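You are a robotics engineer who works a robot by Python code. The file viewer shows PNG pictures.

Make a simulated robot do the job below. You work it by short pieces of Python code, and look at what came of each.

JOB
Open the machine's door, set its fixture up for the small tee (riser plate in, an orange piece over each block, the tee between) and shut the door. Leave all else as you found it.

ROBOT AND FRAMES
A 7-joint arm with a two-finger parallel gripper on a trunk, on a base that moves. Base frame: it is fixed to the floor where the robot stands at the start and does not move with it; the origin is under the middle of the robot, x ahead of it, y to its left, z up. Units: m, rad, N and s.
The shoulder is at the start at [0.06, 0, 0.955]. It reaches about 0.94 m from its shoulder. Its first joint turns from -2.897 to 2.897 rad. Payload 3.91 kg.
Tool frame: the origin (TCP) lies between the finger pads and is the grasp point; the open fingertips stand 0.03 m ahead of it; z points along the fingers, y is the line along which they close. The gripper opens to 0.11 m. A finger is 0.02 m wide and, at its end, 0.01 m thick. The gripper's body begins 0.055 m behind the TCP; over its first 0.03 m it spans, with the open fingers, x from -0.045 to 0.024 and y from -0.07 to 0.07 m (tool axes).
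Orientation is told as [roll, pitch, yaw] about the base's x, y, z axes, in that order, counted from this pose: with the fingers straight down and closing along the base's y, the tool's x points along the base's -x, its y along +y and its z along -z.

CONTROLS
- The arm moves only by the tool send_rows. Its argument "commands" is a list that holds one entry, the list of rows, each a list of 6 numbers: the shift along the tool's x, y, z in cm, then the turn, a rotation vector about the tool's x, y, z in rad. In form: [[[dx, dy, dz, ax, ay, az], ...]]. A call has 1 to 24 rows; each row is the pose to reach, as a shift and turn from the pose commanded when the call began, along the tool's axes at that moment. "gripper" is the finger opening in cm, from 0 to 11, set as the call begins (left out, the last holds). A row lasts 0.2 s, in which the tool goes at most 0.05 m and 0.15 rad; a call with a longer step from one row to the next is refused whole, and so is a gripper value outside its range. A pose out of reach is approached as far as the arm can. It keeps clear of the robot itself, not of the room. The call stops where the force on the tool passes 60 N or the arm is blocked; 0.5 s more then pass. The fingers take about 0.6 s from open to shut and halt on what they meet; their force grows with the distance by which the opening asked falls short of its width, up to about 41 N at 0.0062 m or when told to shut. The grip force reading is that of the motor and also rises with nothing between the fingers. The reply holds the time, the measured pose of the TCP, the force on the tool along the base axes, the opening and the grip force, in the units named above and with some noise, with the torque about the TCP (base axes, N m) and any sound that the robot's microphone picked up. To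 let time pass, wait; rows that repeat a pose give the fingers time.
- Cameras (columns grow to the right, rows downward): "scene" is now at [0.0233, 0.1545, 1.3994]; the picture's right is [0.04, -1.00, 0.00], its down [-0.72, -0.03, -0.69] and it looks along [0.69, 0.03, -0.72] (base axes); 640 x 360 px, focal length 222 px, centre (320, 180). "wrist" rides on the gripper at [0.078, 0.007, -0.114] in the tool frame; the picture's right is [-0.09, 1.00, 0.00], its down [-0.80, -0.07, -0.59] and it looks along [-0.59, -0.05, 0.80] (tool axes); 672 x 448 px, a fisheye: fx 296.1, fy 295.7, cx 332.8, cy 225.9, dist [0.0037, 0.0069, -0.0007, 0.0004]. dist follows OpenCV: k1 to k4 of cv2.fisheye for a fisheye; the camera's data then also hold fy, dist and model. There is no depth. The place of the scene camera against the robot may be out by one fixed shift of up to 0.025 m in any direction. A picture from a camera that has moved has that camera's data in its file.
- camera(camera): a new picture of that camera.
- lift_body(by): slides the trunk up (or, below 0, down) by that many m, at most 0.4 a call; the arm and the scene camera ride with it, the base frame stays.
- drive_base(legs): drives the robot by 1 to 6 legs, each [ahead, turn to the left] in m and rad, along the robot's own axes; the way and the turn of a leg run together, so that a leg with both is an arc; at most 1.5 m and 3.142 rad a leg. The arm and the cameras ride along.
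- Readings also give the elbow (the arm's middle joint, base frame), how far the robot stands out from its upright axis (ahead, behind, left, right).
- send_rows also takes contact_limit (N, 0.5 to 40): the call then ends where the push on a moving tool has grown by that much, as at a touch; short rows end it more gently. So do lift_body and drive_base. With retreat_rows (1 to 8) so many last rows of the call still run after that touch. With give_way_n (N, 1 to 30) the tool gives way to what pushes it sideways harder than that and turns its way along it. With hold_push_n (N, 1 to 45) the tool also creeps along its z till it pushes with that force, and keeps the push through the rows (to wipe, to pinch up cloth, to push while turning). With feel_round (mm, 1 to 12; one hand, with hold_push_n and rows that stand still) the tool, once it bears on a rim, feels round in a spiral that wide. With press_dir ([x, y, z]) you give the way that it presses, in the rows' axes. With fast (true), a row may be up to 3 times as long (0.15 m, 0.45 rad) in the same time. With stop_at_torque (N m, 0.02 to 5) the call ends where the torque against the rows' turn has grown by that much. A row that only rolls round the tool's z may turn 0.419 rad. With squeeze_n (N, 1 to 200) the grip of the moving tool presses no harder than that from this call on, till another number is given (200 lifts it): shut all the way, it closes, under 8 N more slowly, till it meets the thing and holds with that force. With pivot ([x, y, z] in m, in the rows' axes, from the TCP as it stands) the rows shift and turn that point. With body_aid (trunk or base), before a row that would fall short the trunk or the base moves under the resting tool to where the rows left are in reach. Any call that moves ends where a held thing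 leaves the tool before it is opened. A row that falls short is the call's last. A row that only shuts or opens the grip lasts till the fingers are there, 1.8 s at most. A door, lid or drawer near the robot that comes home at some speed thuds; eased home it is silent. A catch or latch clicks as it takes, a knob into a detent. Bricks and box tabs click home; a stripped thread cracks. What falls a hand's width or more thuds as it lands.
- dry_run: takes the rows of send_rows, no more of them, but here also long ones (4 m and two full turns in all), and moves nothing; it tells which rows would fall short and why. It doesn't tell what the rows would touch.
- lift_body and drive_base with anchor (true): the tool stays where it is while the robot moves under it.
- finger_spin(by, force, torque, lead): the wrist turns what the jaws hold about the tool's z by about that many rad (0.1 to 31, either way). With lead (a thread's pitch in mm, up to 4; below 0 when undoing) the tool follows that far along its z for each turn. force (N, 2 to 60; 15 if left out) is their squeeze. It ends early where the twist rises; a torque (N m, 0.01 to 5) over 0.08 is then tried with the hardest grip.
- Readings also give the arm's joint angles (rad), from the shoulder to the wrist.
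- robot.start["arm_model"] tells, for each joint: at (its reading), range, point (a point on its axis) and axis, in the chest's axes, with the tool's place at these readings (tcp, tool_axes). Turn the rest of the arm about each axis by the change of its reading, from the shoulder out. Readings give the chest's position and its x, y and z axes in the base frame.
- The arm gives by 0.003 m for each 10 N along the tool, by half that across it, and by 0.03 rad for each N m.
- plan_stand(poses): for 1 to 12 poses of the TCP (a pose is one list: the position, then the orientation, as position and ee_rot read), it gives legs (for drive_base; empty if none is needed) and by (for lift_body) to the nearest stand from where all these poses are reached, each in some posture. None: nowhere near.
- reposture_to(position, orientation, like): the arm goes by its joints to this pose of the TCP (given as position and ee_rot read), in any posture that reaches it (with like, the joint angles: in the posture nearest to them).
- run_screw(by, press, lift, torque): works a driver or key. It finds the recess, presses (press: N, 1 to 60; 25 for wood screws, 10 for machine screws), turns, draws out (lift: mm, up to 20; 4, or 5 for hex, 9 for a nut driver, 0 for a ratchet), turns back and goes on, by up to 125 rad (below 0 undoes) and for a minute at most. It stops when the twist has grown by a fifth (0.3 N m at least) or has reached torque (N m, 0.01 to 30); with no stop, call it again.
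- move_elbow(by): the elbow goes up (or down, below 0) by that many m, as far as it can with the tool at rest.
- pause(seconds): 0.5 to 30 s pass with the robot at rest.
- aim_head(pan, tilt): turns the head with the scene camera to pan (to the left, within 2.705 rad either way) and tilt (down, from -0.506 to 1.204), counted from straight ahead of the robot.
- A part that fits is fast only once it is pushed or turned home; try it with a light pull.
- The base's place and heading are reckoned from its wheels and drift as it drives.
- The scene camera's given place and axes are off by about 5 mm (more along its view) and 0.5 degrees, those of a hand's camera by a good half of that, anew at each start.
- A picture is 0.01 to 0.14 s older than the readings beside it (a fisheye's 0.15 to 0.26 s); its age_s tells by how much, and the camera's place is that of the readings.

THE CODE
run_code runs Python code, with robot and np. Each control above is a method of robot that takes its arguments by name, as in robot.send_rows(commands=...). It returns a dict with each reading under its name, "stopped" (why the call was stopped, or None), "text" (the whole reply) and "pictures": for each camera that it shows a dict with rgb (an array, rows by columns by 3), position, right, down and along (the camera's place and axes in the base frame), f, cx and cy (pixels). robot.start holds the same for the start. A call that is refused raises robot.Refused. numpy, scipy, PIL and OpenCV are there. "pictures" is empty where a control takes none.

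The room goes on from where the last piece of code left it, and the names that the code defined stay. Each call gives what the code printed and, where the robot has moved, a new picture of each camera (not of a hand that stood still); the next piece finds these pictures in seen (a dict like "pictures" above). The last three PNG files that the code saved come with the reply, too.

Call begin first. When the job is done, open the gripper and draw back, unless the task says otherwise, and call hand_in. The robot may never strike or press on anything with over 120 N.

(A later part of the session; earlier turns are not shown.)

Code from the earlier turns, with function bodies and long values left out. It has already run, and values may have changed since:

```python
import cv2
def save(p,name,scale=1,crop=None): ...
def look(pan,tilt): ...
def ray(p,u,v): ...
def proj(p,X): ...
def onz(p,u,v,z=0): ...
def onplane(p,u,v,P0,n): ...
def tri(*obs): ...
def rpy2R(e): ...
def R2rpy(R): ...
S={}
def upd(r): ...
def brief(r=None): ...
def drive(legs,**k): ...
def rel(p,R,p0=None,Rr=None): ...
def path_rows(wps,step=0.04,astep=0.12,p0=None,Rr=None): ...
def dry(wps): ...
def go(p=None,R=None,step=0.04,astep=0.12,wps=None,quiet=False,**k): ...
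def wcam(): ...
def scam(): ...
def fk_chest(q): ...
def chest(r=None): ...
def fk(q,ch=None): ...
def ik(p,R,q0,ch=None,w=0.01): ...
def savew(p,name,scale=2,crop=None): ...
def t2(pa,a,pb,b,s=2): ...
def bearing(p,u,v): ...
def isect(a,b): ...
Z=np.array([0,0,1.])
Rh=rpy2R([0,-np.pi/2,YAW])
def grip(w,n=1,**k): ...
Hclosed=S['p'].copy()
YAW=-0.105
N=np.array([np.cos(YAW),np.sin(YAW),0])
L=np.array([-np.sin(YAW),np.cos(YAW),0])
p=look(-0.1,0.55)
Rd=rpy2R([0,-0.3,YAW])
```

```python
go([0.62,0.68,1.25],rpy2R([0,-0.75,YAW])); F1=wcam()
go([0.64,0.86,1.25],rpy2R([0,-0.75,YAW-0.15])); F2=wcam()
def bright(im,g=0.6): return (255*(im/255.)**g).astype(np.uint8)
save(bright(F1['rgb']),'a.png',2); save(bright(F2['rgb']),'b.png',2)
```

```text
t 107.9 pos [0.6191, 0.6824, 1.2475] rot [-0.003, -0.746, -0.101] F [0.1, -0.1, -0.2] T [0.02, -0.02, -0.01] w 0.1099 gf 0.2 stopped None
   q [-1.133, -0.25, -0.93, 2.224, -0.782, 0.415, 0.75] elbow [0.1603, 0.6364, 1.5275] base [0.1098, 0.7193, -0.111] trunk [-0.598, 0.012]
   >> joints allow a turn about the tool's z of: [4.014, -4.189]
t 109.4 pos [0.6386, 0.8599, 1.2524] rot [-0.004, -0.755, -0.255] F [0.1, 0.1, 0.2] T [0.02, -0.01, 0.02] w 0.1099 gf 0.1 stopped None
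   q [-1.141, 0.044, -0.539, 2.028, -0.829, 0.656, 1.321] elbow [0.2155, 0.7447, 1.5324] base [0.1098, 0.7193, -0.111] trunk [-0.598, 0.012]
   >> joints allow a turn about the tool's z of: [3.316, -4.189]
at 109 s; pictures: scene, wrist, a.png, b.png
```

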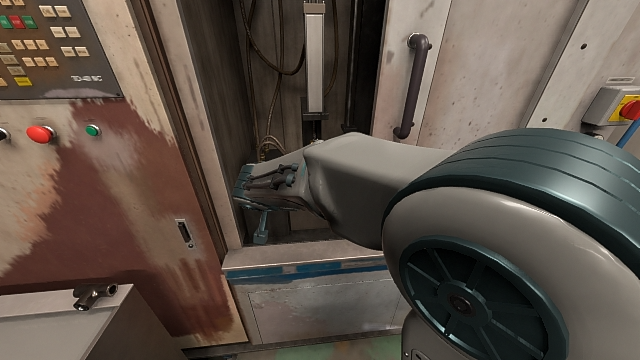

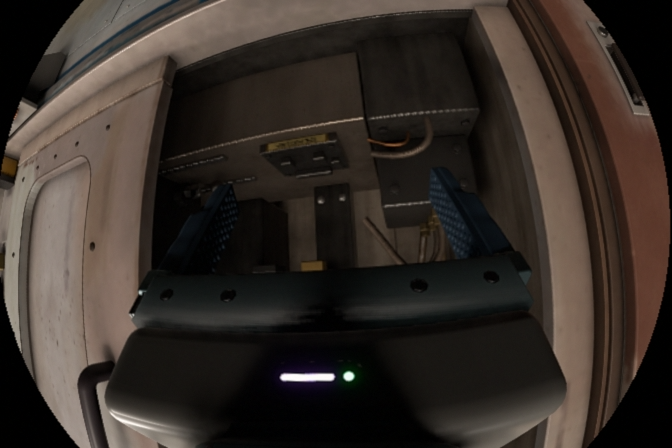

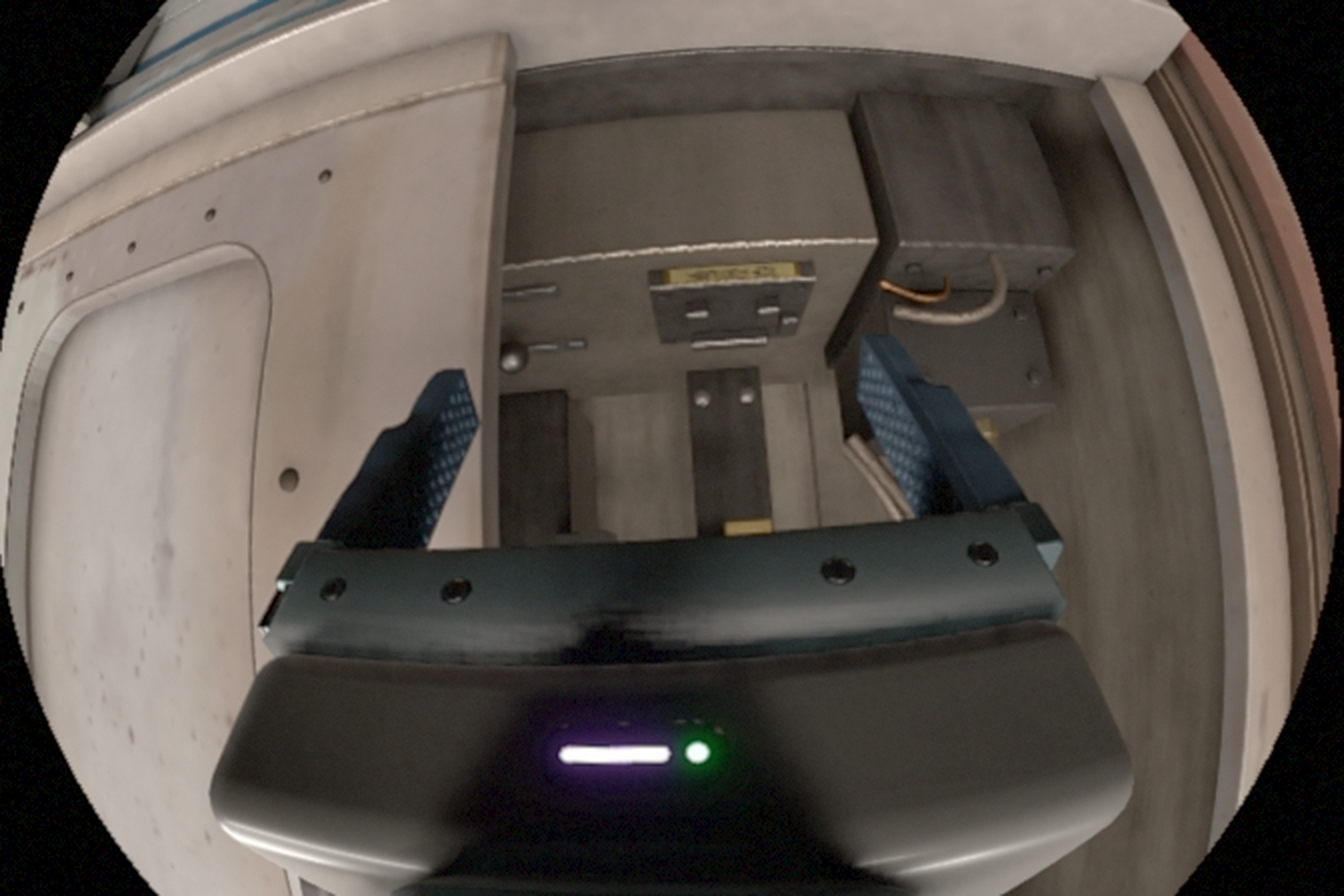

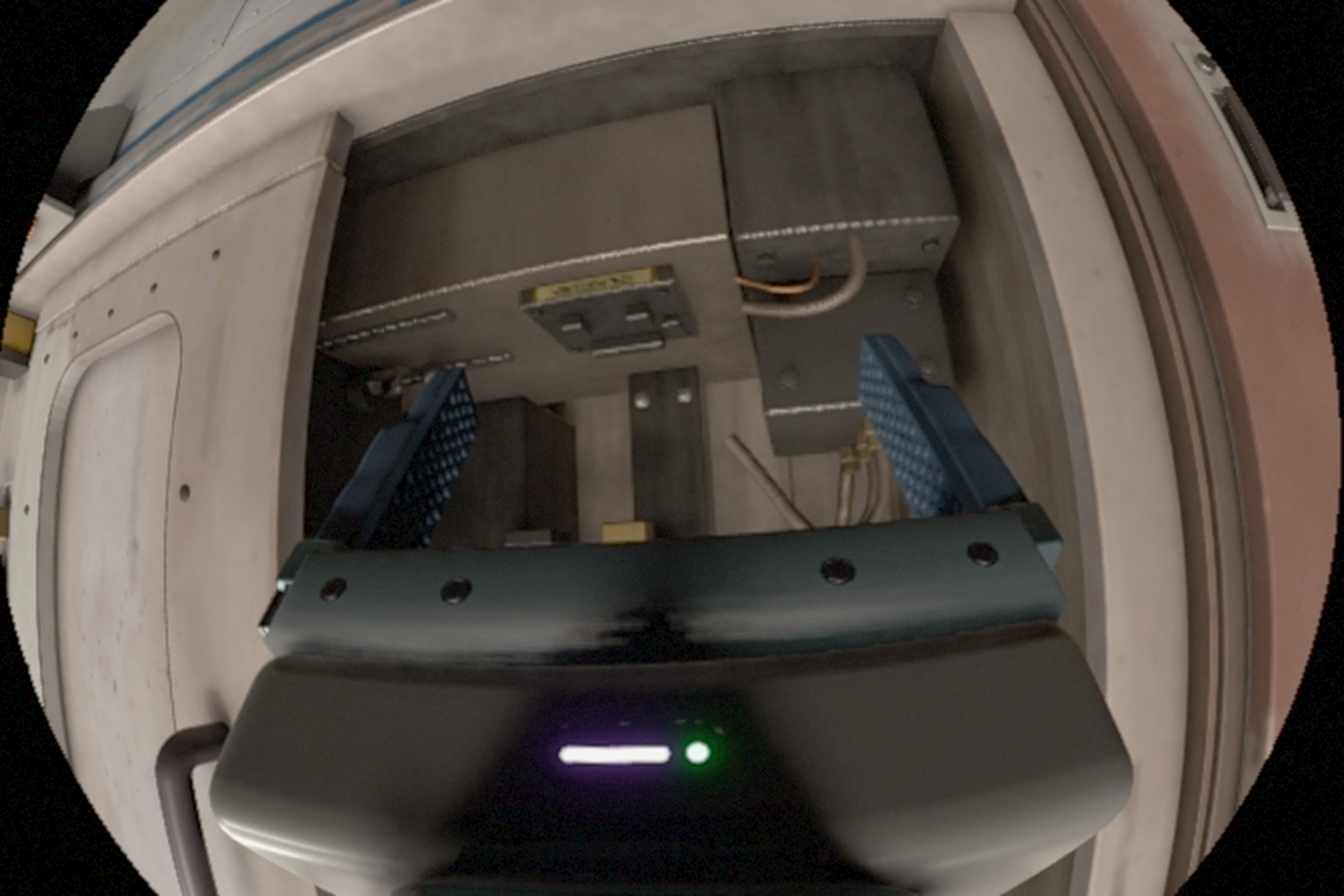

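```python
M0=np.array([Hclosed[0],Hclosed[1],0])
def toM(X): X=np.array(X)-M0; return np.array([X@N,X@L,X[2]])
pts=dict(plateFR=((649,286),(520,308)),plateFL=((815,278),(676,279)),plateBR=((661,342),(571,351)),plateBL=((795,335),(696,334)),
blkR=((697,314),(571,327)),blkL=((768,310),(638,316)),blk3=((789,320),(671,324)),padL=((772,519),(650,521)),padR=((724,522),(602,526)),
tableFL=((877,240),(727,237)),doorbot=((503,33),(338,113)),jamb=((1100,77),(948,14)),bolt=((702,398),(642,398)))
for n,(a,b) in pts.items():
    X,e=t2(F1,a,F2,b); print(n,X,toM(X),e)
print('base',toM([0.1098,0.7193,0]))
p=seen['scene']
for n,(u,v) in dict(sh_bl=(918,503),sh_fl=(1010,629),sh_fr=(1187,604),sh_br=(1052,490)).items():
    X=onz(p,u/2,v/2,0.92); print(n,X,toM(X))
for n,(u,v) in dict(ledgeL=(443,538),ledgeR=(918,503)).items():
    X=onz(p,u/2,v/2,0.89); print(n,X,toM(X))
print(toM(onz(p,500/2,705/2,0.05)),toM(onz(p,925/2,672/2,0.0)))
```

```text
plateFR [0.9539 0.6213 1.0384] [ 0.2597 -0.3284  1.0384] [0.0018, 0.0018]
plateFL [0.9797 0.7698 1.0331] [ 0.2697 -0.178   1.0331] [0.0, 0.0]
plateBR [1.0879 0.608  1.0384] [ 0.3943 -0.3276  1.0384] [0.0005, 0.0005]
plateBL [1.0989 0.7545 1.0415] [ 0.3899 -0.1807  1.0415] [0.0001, 0.0001]
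blkR [0.9892 0.6584 1.0544] [ 0.2908 -0.2878  1.0544] [0.0009, 0.0009]
blkL [1.0004 0.724  1.0525] [ 0.2951 -0.2214  1.0525] [0.0006, 0.0006]
blk3 [1.0371 0.7451 1.0501] [ 0.3294 -0.1966  1.0501] [0.0013, 0.0013]
padL [1.0441 0.7095 1.2424] [ 0.3401 -0.2312  1.2424] [0.001, 0.001]
padR [1.0302 0.6654 1.2436] [ 0.3309 -0.2766  1.2436] [0.002, 0.002]
tableFL [0.9475 0.8263 1.0173] [ 0.2318 -0.1252  1.0173] [0.0015, 0.0015]
doorbot [0.7386 0.5655 0.9254] [ 0.0514 -0.4064  0.9254] [0.0011, 0.0011]
jamb [0.8192 1.0331 0.9283] [0.0825 0.067  0.9283] [0.0006, 0.0006]
bolt [1.2502 0.6336 1.0599] [ 0.553  -0.2852  1.0599] [0.0002, 0.0002]
base [-0.5901 -0.3194  0.    ]
sh_bl [0.6419 0.1834 0.92  ] [-0.0047 -0.7966  0.92  ]
sh_fl [0.4027 0.2234 0.92  ] [-0.2469 -0.7818  0.92  ]
sh_fr [ 0.3745 -0.0891  0.92  ] [-0.2421 -1.0956  0.92  ]
sh_br [ 0.6125 -0.1111  0.92  ] [-0.0031 -1.0925  0.92  ]
ledgeL [0.7823 1.1081 0.89  ] [0.0379 0.1378 0.89  ]
ledgeR [0.6621 0.1549 0.89  ] [ 0.0184 -0.8228  0.89  ]
[0.0891 0.1742 0.05  ] [ 0.0527 -1.1802  0.    ]
at 109 s; pictures: none, as the robot has not moved
```

```python
def fromM(a,b,z): return M0+a*N+b*L+z*Z
go(fromM(-0.27,-0.27,1.22),rpy2R([0,0,YAW]))
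print(S['r']['stands out'])
r=drive([[0,-1.0],[0.155,0],[0,1.0]])
b=S['r']['robot x, y, heading']; print(toM([b[0],b[1],0]),b[2])
```

```text
t 111.3 pos [0.4343, 0.735, 1.2213] rot [0.011, -0.001, -0.099] F [-0.4, 0.3, 0.3] T [0.02, 0.03, -0.06] w 0.1099 gf 0.1 stopped None
   q [-1.203, -0.456, -0.745, 2.276, -0.314, 1.222, 0.606] elbow [0.1291, 0.5749, 1.5067] base [0.1098, 0.7193, -0.111] trunk [-0.598, 0.012]
   >> joints allow a turn about the tool's z of: [2.793, -4.538]
[0.372, 0.257, 0.258, 0.258]
t 117.9 pos [0.5033, 0.5908, 1.2213] rot [0.01, 0.001, -0.106] F [-0.9, 0.0, -0.5] T [0.01, 0.01, 0.03] w 0.1099 gf 0.0 stopped None
   q [-1.199, -0.454, -0.74, 2.276, -0.312, 1.223, 0.607] elbow [0.1973, 0.4351, 1.5087] base [0.181, 0.5787, -0.119] trunk [-0.598, 0.012]
[-0.5045 -0.4518  0.    ] -0.119
at 118 s; pictures: scene, wrist
```

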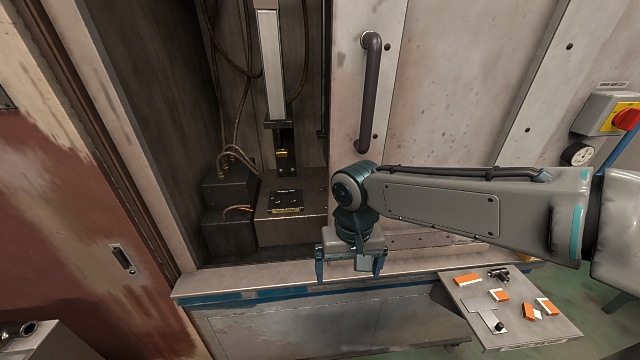

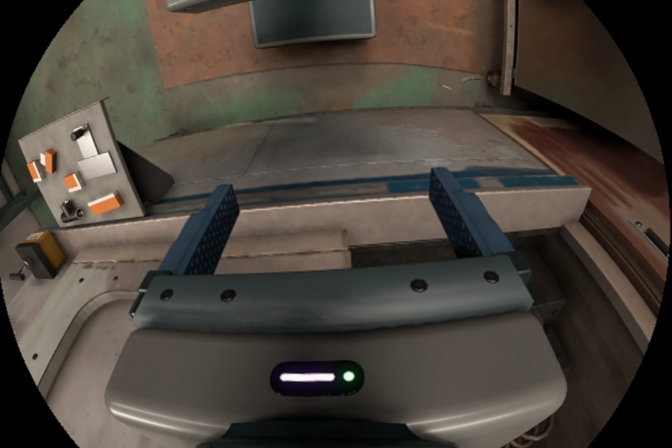

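```python
Rs=rpy2R([0,0.35,YAW-0.0])
for e,pp in [([0,0.3,YAW],fromM(-0.14,-0.93,1.13)),([0,0.0,YAW],fromM(-0.2,-0.93,1.13))]:
    dry([(fromM(-0.2,-0.65,1.2),rpy2R([0,0,YAW])),(pp,rpy2R(e))])
go(wps=[(fromM(-0.2,-0.65,1.2),rpy2R([0,0,YAW])),(fromM(-0.16,-0.93,1.10),rpy2R([0,0.15,YAW]))])
G1=wcam(); savew(G1,'a.png',2)
```

```text
every row is in reach
every row is in reach
t 121.3 pos [0.4734, 0.0665, 1.1025] rot [0.001, 0.149, -0.102] F [-0.5, 0.4, -0.2] T [0.0, 0.03, -0.02] w 0.1099 gf 0.0 stopped None
   q [-1.457, -1.042, -1.81, 1.478, -1.061, 1.555, -0.325] elbow [0.2031, 0.2395, 1.3391] base [0.181, 0.5787, -0.12] trunk [-0.598, 0.012]
   >> joints allow a turn about the tool's z of: [3.665, -2.793]
at 121 s; pictures: scene, wrist, a.png
```

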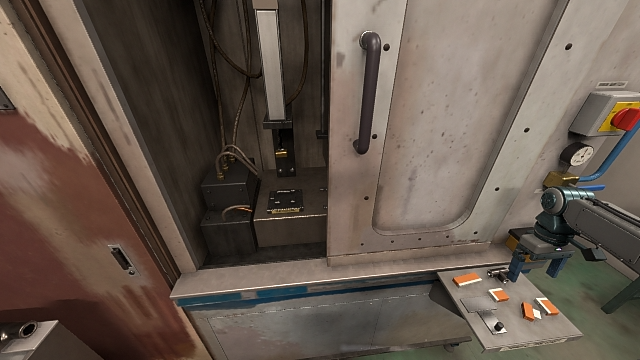

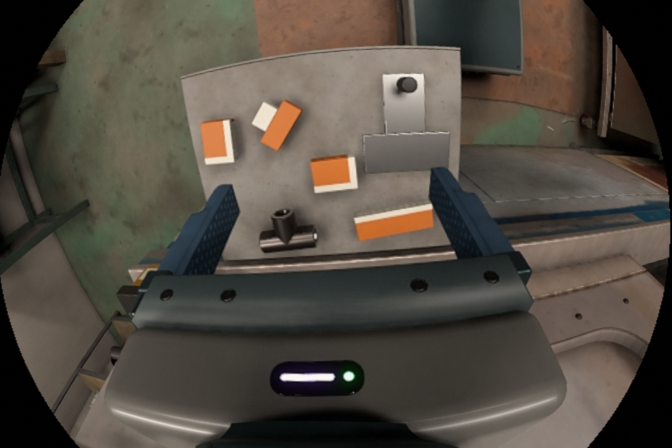

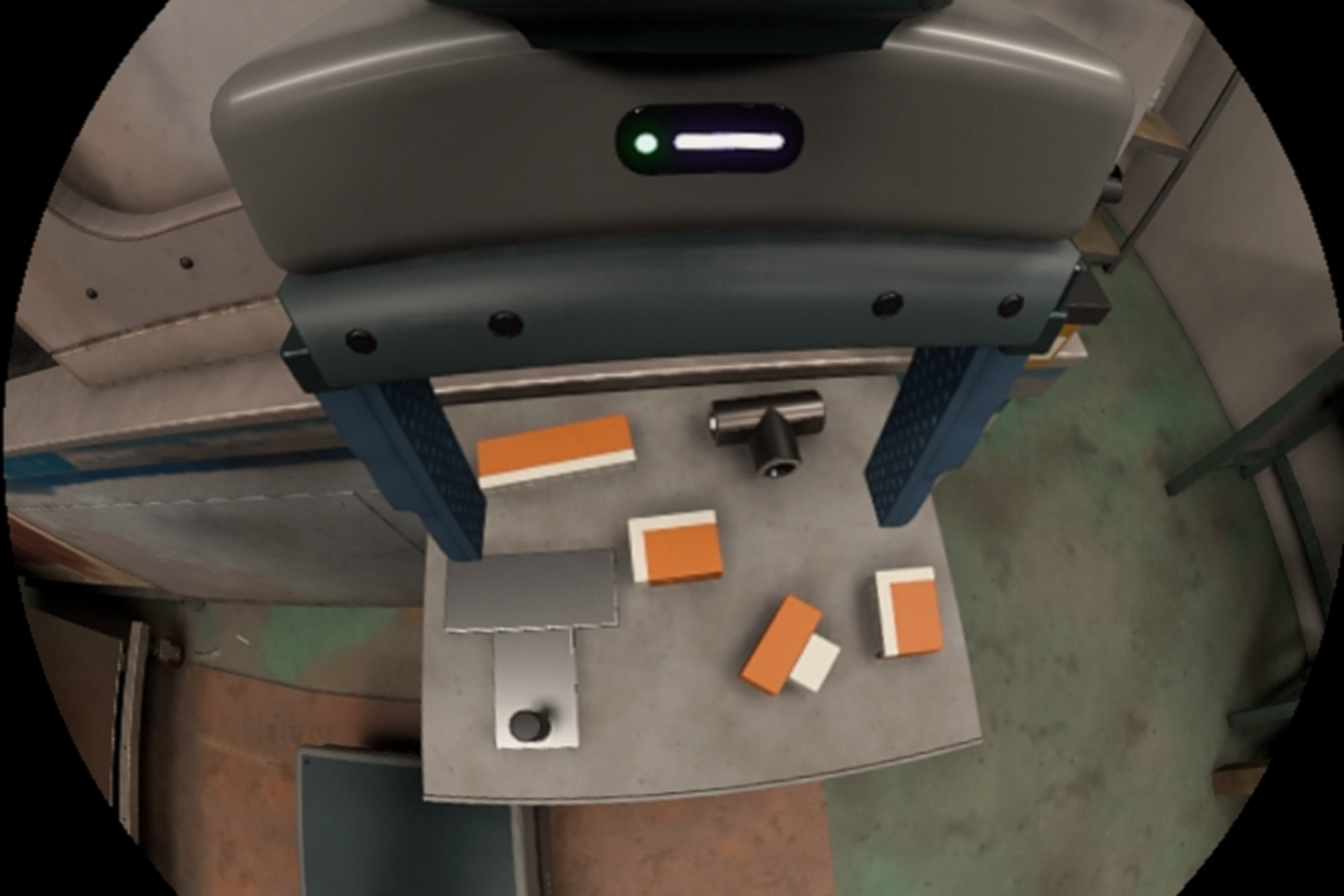

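```python
go(fromM(-0.32,-0.93,0.99),rpy2R([0,-0.35,YAW-0.3]))
G2=wcam(); savew(G2,'a.png',2)
```

```text
t 123.0 pos [0.3126, 0.0825, 0.9908] rot [-0.006, -0.355, -0.406] F [-0.6, 0.3, -0.3] T [0.0, 0.0, -0.01] w 0.1099 gf 0.0 stopped None
   q [-0.791, -1.19, -1.784, 1.997, -1.232, 0.883, -0.187] elbow [-0.0139, 0.32, 1.2869] base [0.1811, 0.5787, -0.12] trunk [-0.598, 0.012]
   >> joints allow a turn about the tool's z of: [4.014, -2.793]
at 123 s; pictures: scene, wrist, a.png
```

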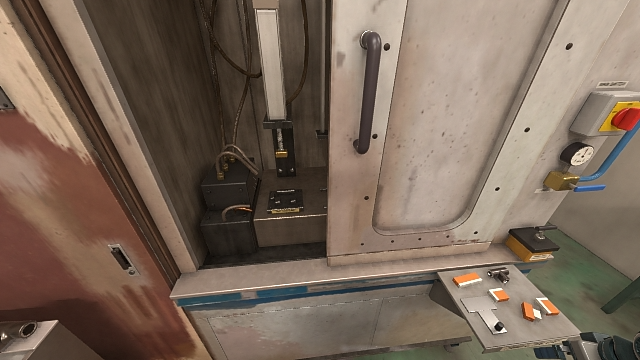

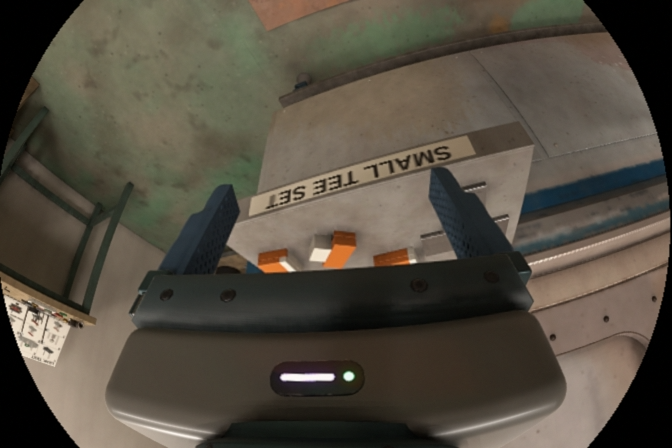

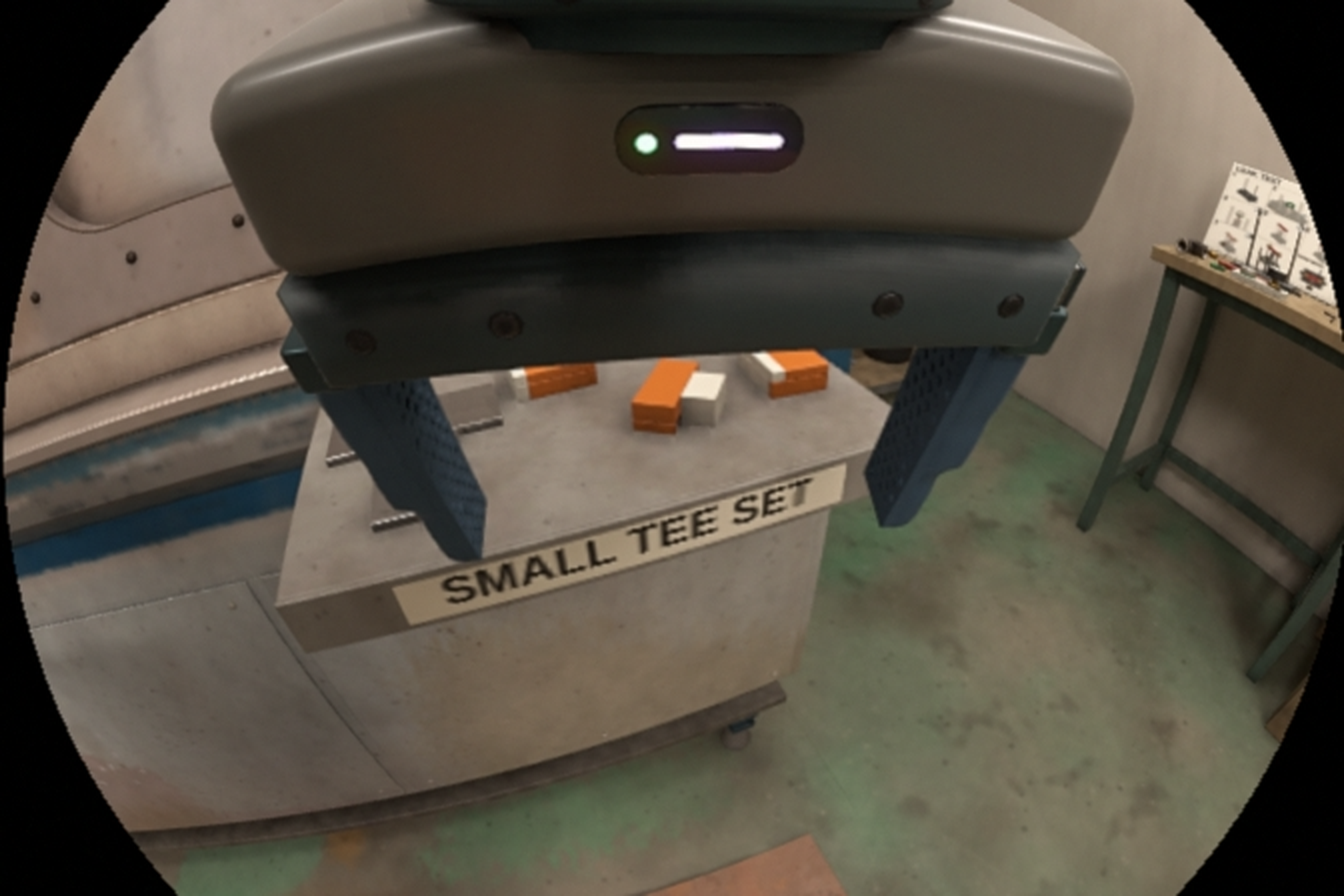

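```python
def shot():
    upd(robot.pause(seconds=0.5))
    p=wcam(); p=dict(p); p['tcp']=S['p'].copy(); p['R']=S['R'].copy(); p['q']=S['r']['joint angles']; return p
SH=[]
go(fromM(-0.25,-0.93,1.05),rpy2R([0,0,YAW]),quiet=True)
for (a,b,z,pit,yw) in [(-0.19,-1.02,1.01,0.1,0),(-0.19,-0.85,1.01,0.1,0),(-0.10,-0.86,1.01,0.1,0),(-0.10,-1.0,1.01,0.1,0)]:
    go(fromM(a,b,z),rpy2R([0,pit,YAW+yw]),quiet=True); SH.append(shot())
brief()
save(np.vstack([np.hstack([SH[1]['rgb'][:280][::-1,::-1],SH[0]['rgb'][:280][::-1,::-1]]),np.hstack([SH[2]['rgb'][:280][::-1,::-1],SH[3]['rgb'][:280][::-1,::-1]])]),'a.png',1.2)
```

```text
t 131.4 pos [0.5237, -0.0082, 1.0099] rot [0.005, 0.095, -0.106] F [-0.2, -1.1, -1.1] T [0.0, -0.02, 0.01] w 0.1099 gf 0.0 stopped None
   q [-1.672, -1.244, -1.962, 1.124, -1.14, 1.47, -0.461] elbow [0.2719, 0.2047, 1.2604] base [0.181, 0.5787, -0.12] trunk [-0.598, 0.012]
   >> mean force: [-0.38, 0.3, -0.08]
at 131 s; pictures: scene, wrist, a.png
```

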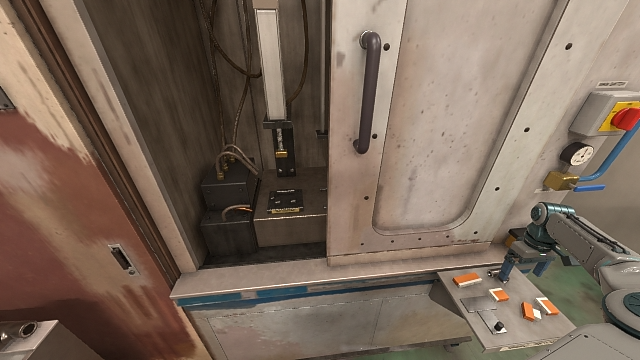

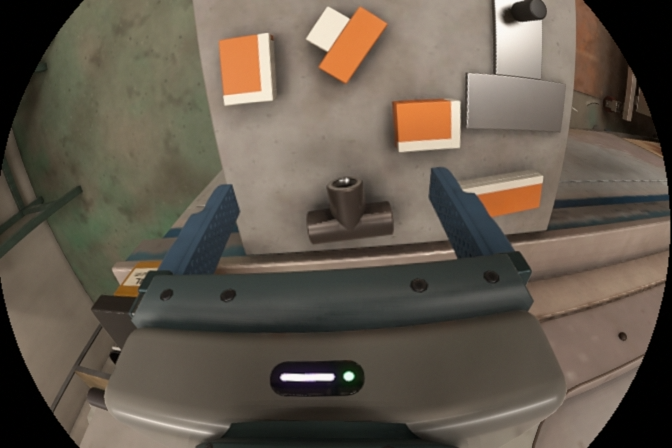

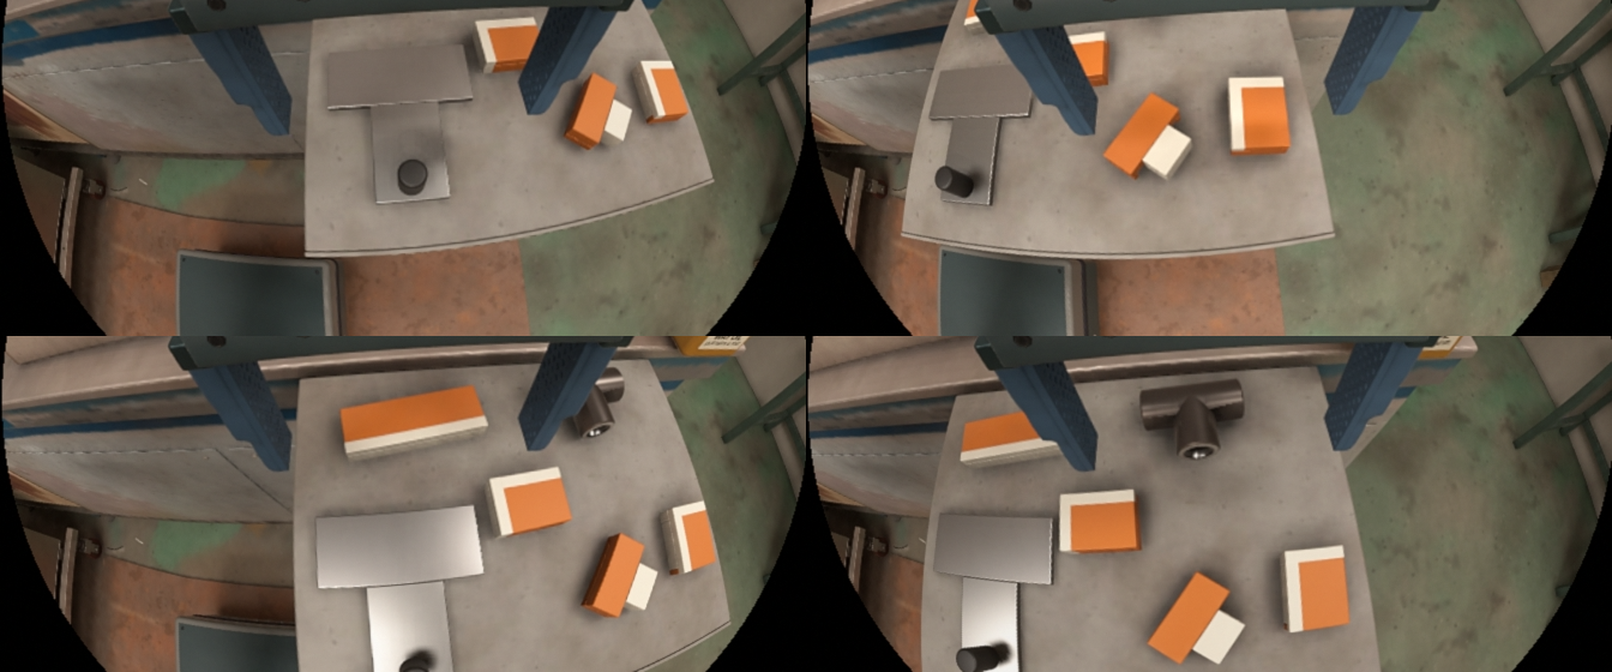

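```python
def mp(k,U,V):  # mosaic coords -> (pic,u,v)
    U/=1.2;V/=1.2
    col=int(U>=672);row=int(V>=280)
    u=671.5-(U-672*col);v=279.5-(V-280*row)
    return (SH[[[1,0],[2,3]][row][col]],u,v)
def tt(*pts):
    X,e=tri(*[mp(0,*q) for q in pts]); return toM(X),e
print('endcap top corner',tt((595,73),(1152,93),(622,533),(1197,572)))
print('L1 top corner',tt((475,21),(486,477),(1060,492)))
print('L2 top',tt((638,62),(1229,78),(673,507),(1285,549)))
print('riser',tt((329,52),(941,69),(316,518),(940,514)))
print('riser',tt((471,98),(1030,115),(483,573),(1051,583)))
print('shelf',tt((305,251),(902,233)),tt((713,180),(1334,233),(729,623)))
def ortho(p,z,a0,a1,b0,b1,res=0.0002,grid=0.01,g=1.0):
    # image up = +a, right = -b
    A=np.arange(a1,a0,-res);B=np.arange(b1,b0,-res)
    BB,AA=np.meshgrid(B,A)
    X=M0+AA.reshape(-1,1)*N+BB.reshape(-1,1)*L+z*Z
    uv=proj(p,X).astype(np.float32)
    im=cv2.remap(p['rgb'],uv[:,0].reshape(AA.shape),uv[:,1].reshape(AA.shape),cv2.INTER_CUBIC)
    if g!=1: im=bright(im,g)
    im=np.ascontiguousarray(im)
    if grid:
        for a in np.arange(np.ceil(a0/grid)*grid,a1,grid):
            y=int(round((a1-a)/res))
            for b in np.arange(np.ceil(b0/grid)*grid,b1,grid):
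                x=int(round((b1-b)/res)); cv2.circle(im,(x,y),1,(0,255,255),-1)
            cv2.putText(im,'%d'%round(a*1000),(2,y+4),0,0.4,(0,255,0),1)
        for b in np.arange(np.ceil(b0/grid)*grid,b1,grid):
            x=int(round((b1-b)/res)); cv2.putText(im,'%d'%round(abs(b)*1000),(x-14,12),0,0.4,(0,255,0),1)
    return im
```

```text
endcap top corner (array([-0.1551, -0.987 ,  0.9341]), [0.0008, 0.0005, 0.0004, 0.0006])
L1 top corner (array([-0.1052, -0.9066,  0.9332]), [0.0011, 0.0011, 0.0002])
L2 top (array([-0.1475, -1.0359,  0.9317]), [0.001, 0.0002, 0.0011, 0.0004])
riser (array([-0.1191, -0.8041,  0.9243]), [0.001, 0.0008, 0.0006, 0.0008])
riser (array([-0.1598, -0.8977,  0.9205]), [0.0009, 0.0009, 0.0005, 0.0005])
shelf (array([-0.2512, -0.7875,  0.9157]), [0.001, 0.001]) (array([-0.2511, -1.0892,  0.9151]), [0.0007, 0.0007, 0.0013])
at 131 s; pictures: none, as the robot has not moved
```

```python
save(ortho(SH[3],0.933,-0.22,-0.01,-1.10,-0.89),'a.png')
save(ortho(SH[2],0.933,-0.17,0.0,-0.97,-0.78),'b.png')
save(ortho(SH[1],0.921,-0.25,-0.10,-0.92,-0.78,res=0.00015),'c.png')
```

```text
at 131 s; pictures: a.png, b.png, c.png
```

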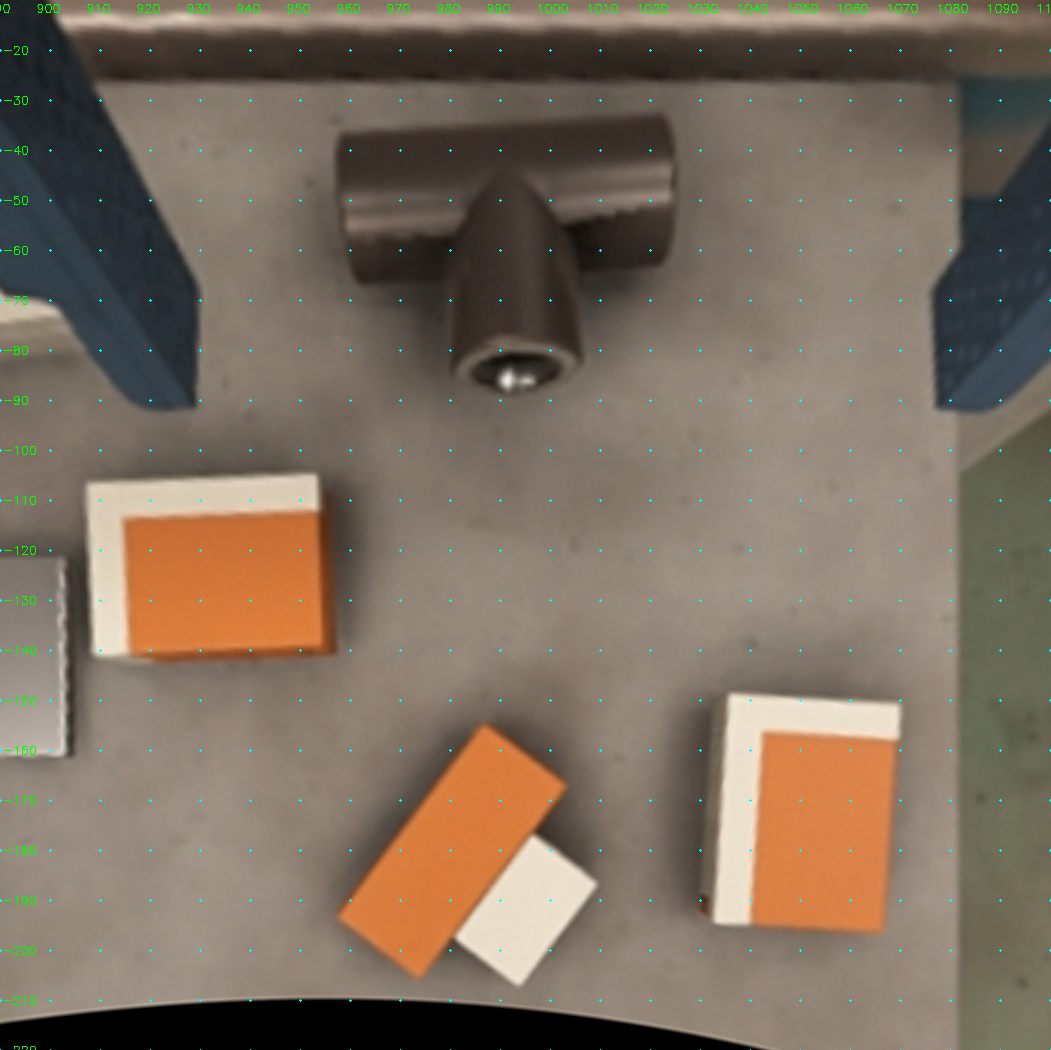

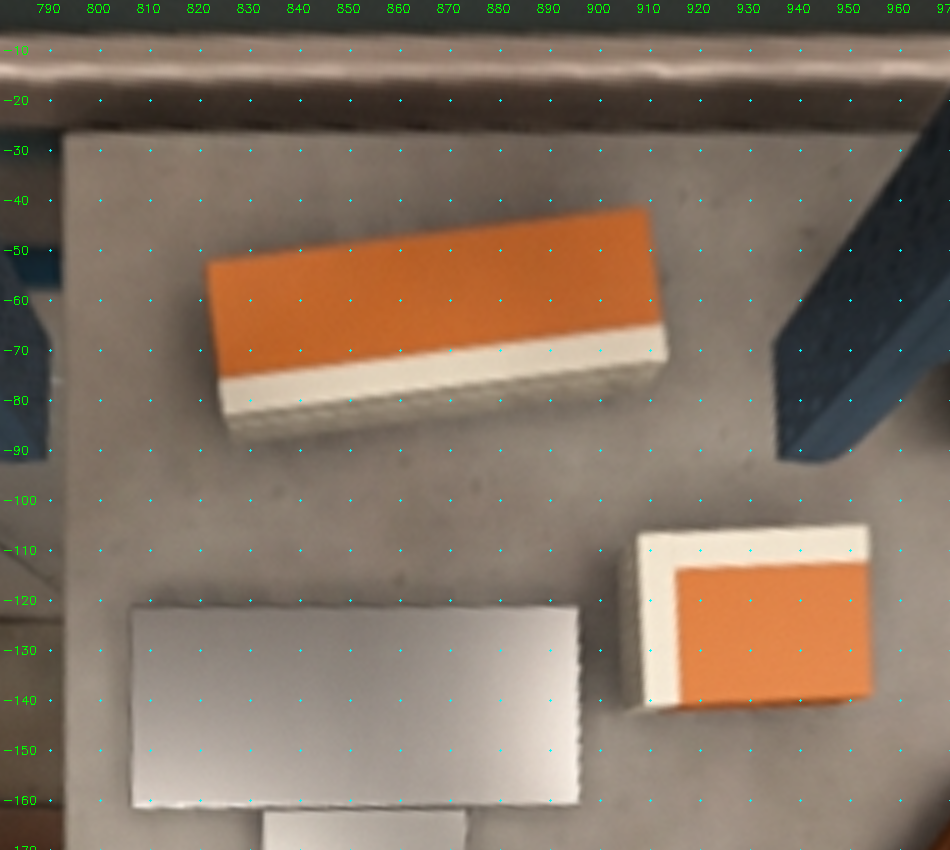

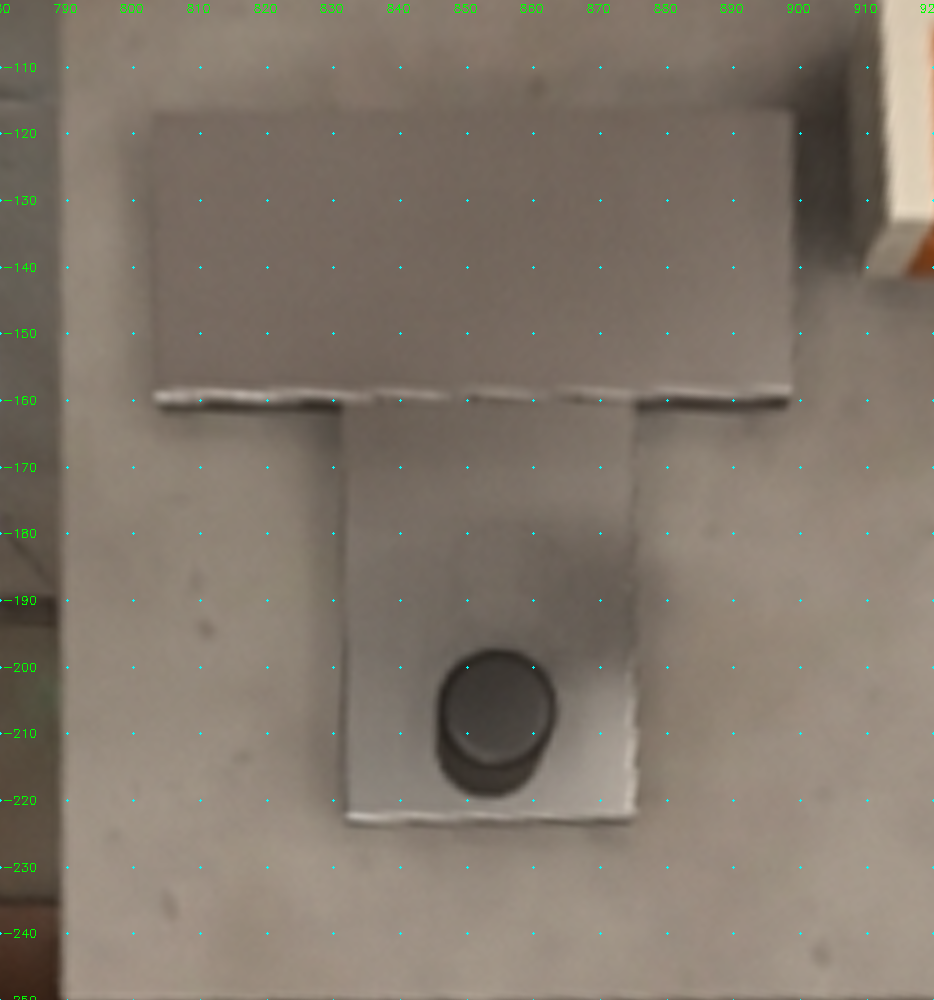

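```python
Rv0=rpy2R([0,0,YAW])
go(wps=[(fromM(-0.15,-0.9,1.15),Rv0),(fromM(-0.19,-0.6,1.2),Rv0),(fromM(-0.2,-0.45,1.2),Rv0)])
print(S['r']['stands out'])
r=drive([[0,0.8],[0.125,0],[0,-0.8]])
b=S['r']['robot x, y, heading']; print(toM([b[0],b[1],0]),b[2])
```

```text
t 135.3 pos [0.4858, 0.5505, 1.2002] rot [-0.005, 0.005, -0.106] F [1.0, 0.0, -0.7] T [0.03, -0.01, -0.01] w 0.1099 gf 0.0 stopped None
   q [-1.127, -0.522, -0.773, 2.356, -0.386, 1.21, 0.559] elbow [0.1754, 0.4152, 1.4949] base [0.181, 0.5787, -0.12] trunk [-0.598, 0.012]
   >> joints allow a turn about the tool's z of: [2.967, -4.538]
[0.36, 0.258, 0.258, 0.258]
t 140.6 pos [0.5818, 0.6285, 1.2] rot [-0.002, 0.005, -0.108] F [0.1, -0.6, -1.0] T [-0.02, 0.0, 0.01] w 0.1099 gf 0.1 stopped None
   q [-1.127, -0.522, -0.778, 2.356, -0.384, 1.206, 0.552] elbow [0.2744, 0.496, 1.4963] base [0.2769, 0.6585, -0.121] trunk [-0.598, 0.012]
[-0.4175 -0.3624  0.    ] -0.121
at 141 s; pictures: scene, wrist
```

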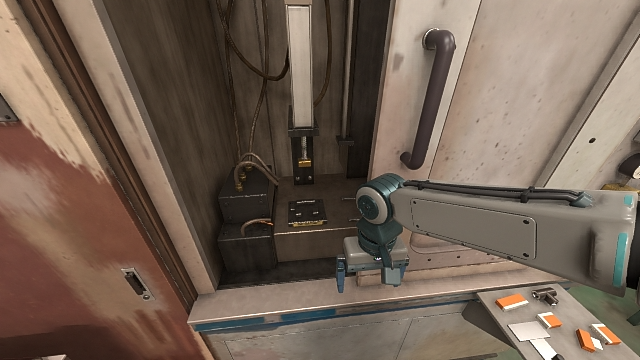

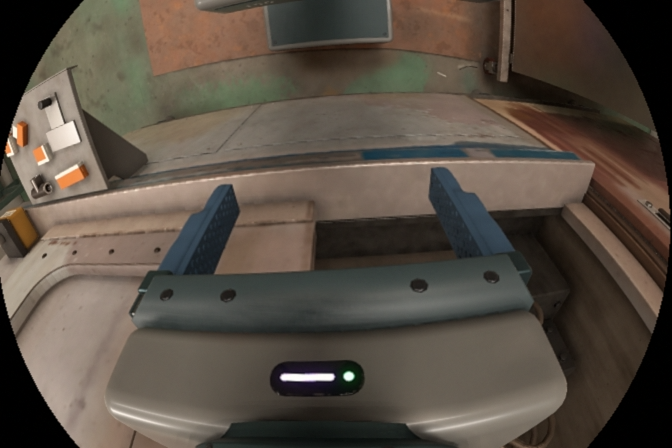

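```python
BOX=dict(door=([0.045,-1.1,0.9],[0.1,-0.40,2.2]),handle=([-0.016,-0.485,1.385],[0.05,-0.45,1.66]),
 pad=([0.32,-0.285,1.238],[0.37,-0.225,1.36]),mount=([0.29,-0.31,1.33],[0.6,-0.2,1.8]),jamb=([0.05,0.065,0.9],[0.6,0.5,2.2]))
def segpts(a,b,n=12): return [a+(b-a)*t for t in np.linspace(0,1,n)]
def clear(q=None,pr=True):
    q=S['r']['joint angles'] if q is None else q
    p,R,pts=fk(q)
    caps=[('upper',pts[1],pts[3],0.075),('fore',pts[3],pts[4],0.07),('fore2',pts[4],pts[5],0.055),('wrist',pts[5],p-0.08*R[:,2],0.05)]
    out={}
    for n,(lo,hi) in BOX.items():
        best=(9,'')
        for cn,a,b,rad in caps:
            for x in segpts(toM(a),toM(b)):
                d=np.linalg.norm(np.maximum(np.maximum(np.array(lo)-x,x-np.array(hi)),0))-rad
                if d<best[0]: best=(round(float(d),3),cn)
        out[n]=best
    if pr: print('   clear',out,'tcpM',toM(S['p']),'elbowM',toM(pts[3]))
    return out
def RM(tilt,yaw=0,roll=0): return rpy2R([roll,-tilt,YAW+yaw])
go(fromM(-0.05,-0.25,1.2),RM(0.5)); clear()
go(fromM(0.12,-0.25,1.16),RM(0.6)); clear()
FX=[shot()]; save(bright(FX[0]['rgb'])[::-1,::-1],'a.png',2)
```

```text
t 142.1 pos [0.6527, 0.7343, 1.202] rot [0.008, -0.505, -0.105] F [0.2, -0.3, 0.2] T [0.02, 0.0, 0.0] w 0.1099 gf 0.1 stopped None
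   q [-1.051, -0.353, -0.415, 2.426, -0.663, 0.717, 1.049] elbow [0.2882, 0.5631, 1.5168] base [0.2769, 0.6585, -0.121] trunk [-0.598, 0.012]
   >> joints allow a turn about the tool's z of: [2.793, -4.538]
   clear {'door': (0.153, 'wrist'), 'handle': (0.184, 'fore2'), 'pad': (0.359, 'wrist'), 'mount': (0.334, 'wrist'), 'jamb': (0.293, 'wrist')} tcpM [-0.0517 -0.2476  1.202 ] elbowM [-0.3945 -0.4575  1.5213]
t 143.6 pos [0.8233, 0.7107, 1.1576] rot [-0.008, -0.592, -0.101] F [0.0, -0.4, 0.3] T [0.01, -0.01, 0.03] w 0.1099 gf 0.1 stopped None
   q [-0.871, 0.168, -0.607, 2.14, -0.229, 0.3, 0.483] elbow [0.4195, 0.6993, 1.5235] base [0.2769, 0.6585, -0.121] trunk [-0.598, 0.012]
   >> joints allow a turn about the tool's z of: [3.84, -3.84]
   clear {'door': (0.097, 'wrist'), 'handle': (0.136, 'fore2'), 'pad': (0.194, 'wrist'), 'mount': (0.19, 'wrist'), 'jamb': (0.265, 'fore2')} tcpM [ 0.1204 -0.2532  1.1576] elbowM [-0.2795 -0.3072  1.5223]
at 144 s; pictures: scene, wrist, a.png
```

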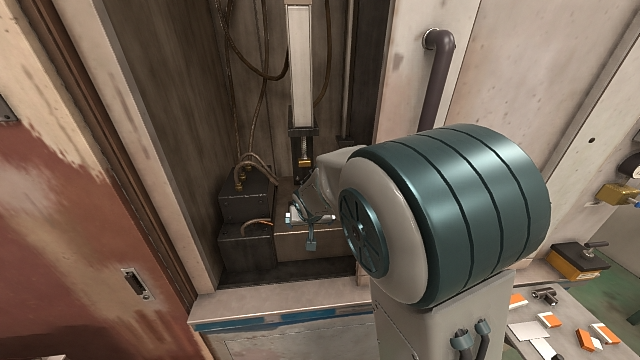

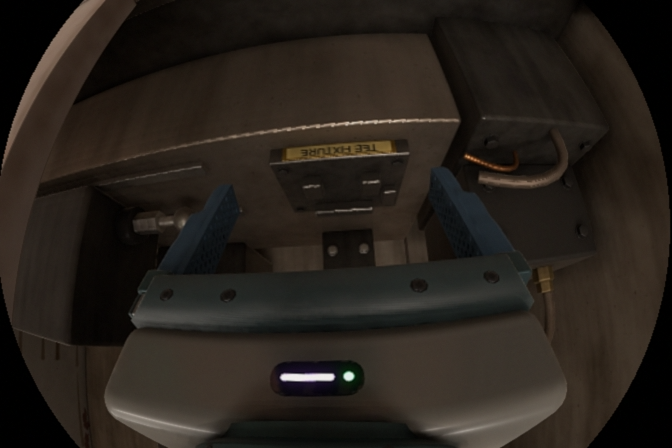

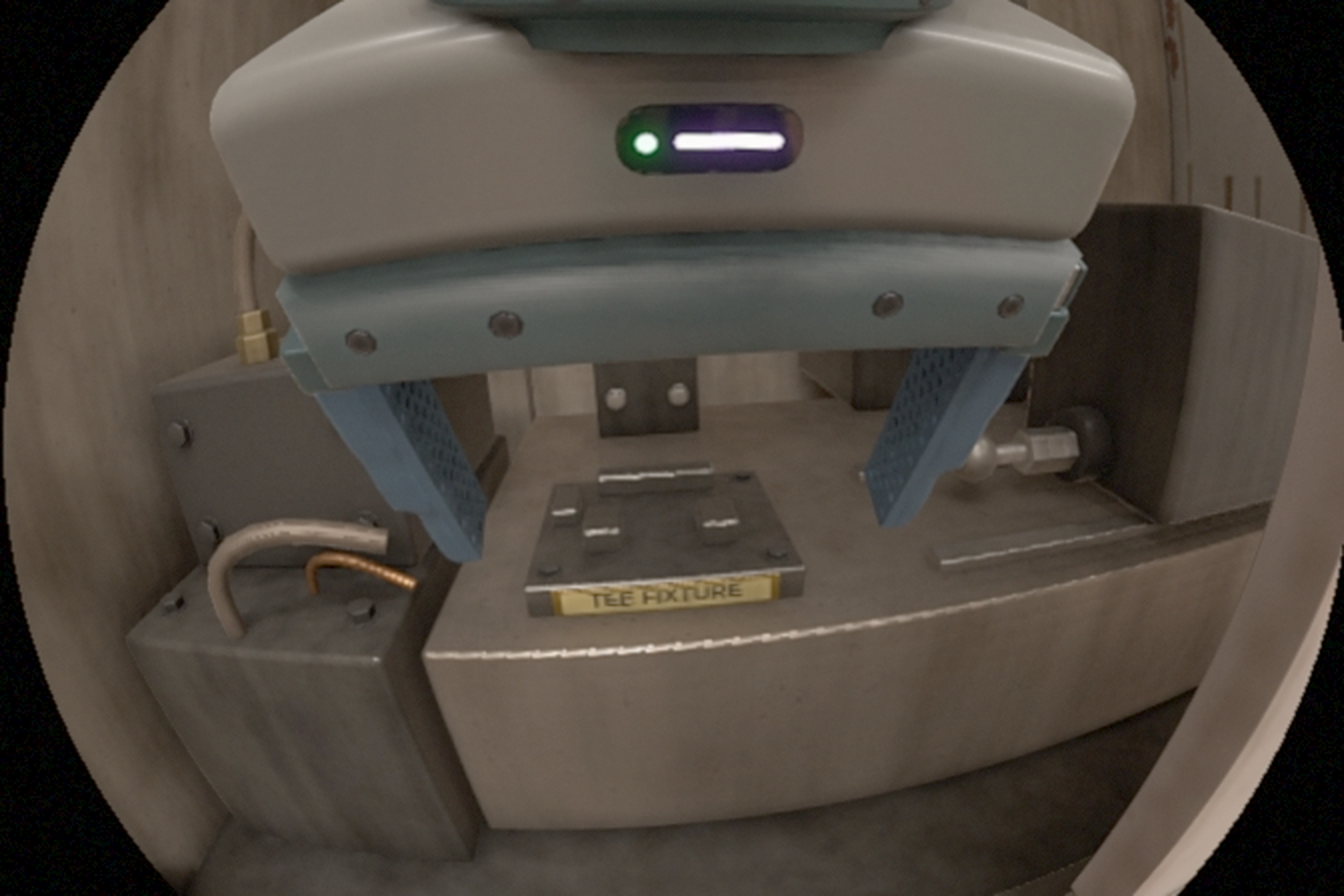

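```python
go(fromM(0.05,-0.25,1.16),RM(0.6),quiet=True)
r=upd(robot.lift_body(by=-0.17,anchor=True)); brief(); clear()
p=look(0.12,0.25); save(bright(p['rgb'],0.7),'a.png',3,(200,60,480,360))
```

```text
t 148.5 pos [0.7538, 0.7217, 1.1614] rot [-0.005, -0.597, -0.101] F [0.4, -0.2, -0.4] T [-0.02, 0.02, 0.03] w 0.1099 gf 0.1 stopped None
   q [-1.288, -0.278, -0.716, 1.972, -0.604, 0.922, 0.785] elbow [0.3283, 0.5705, 1.3566] base [0.2769, 0.6585, -0.121] trunk [-0.428, 0.182]
   clear {'door': (0.105, 'wrist'), 'handle': (0.141, 'fore2'), 'pad': (0.264, 'wrist'), 'mount': (0.252, 'wrist'), 'jamb': (0.268, 'wrist')} tcpM [ 0.0501 -0.2495  1.1614] elbowM [-0.3554 -0.445   1.357 ]
at 150 s; pictures: scene, wrist, a.png
```

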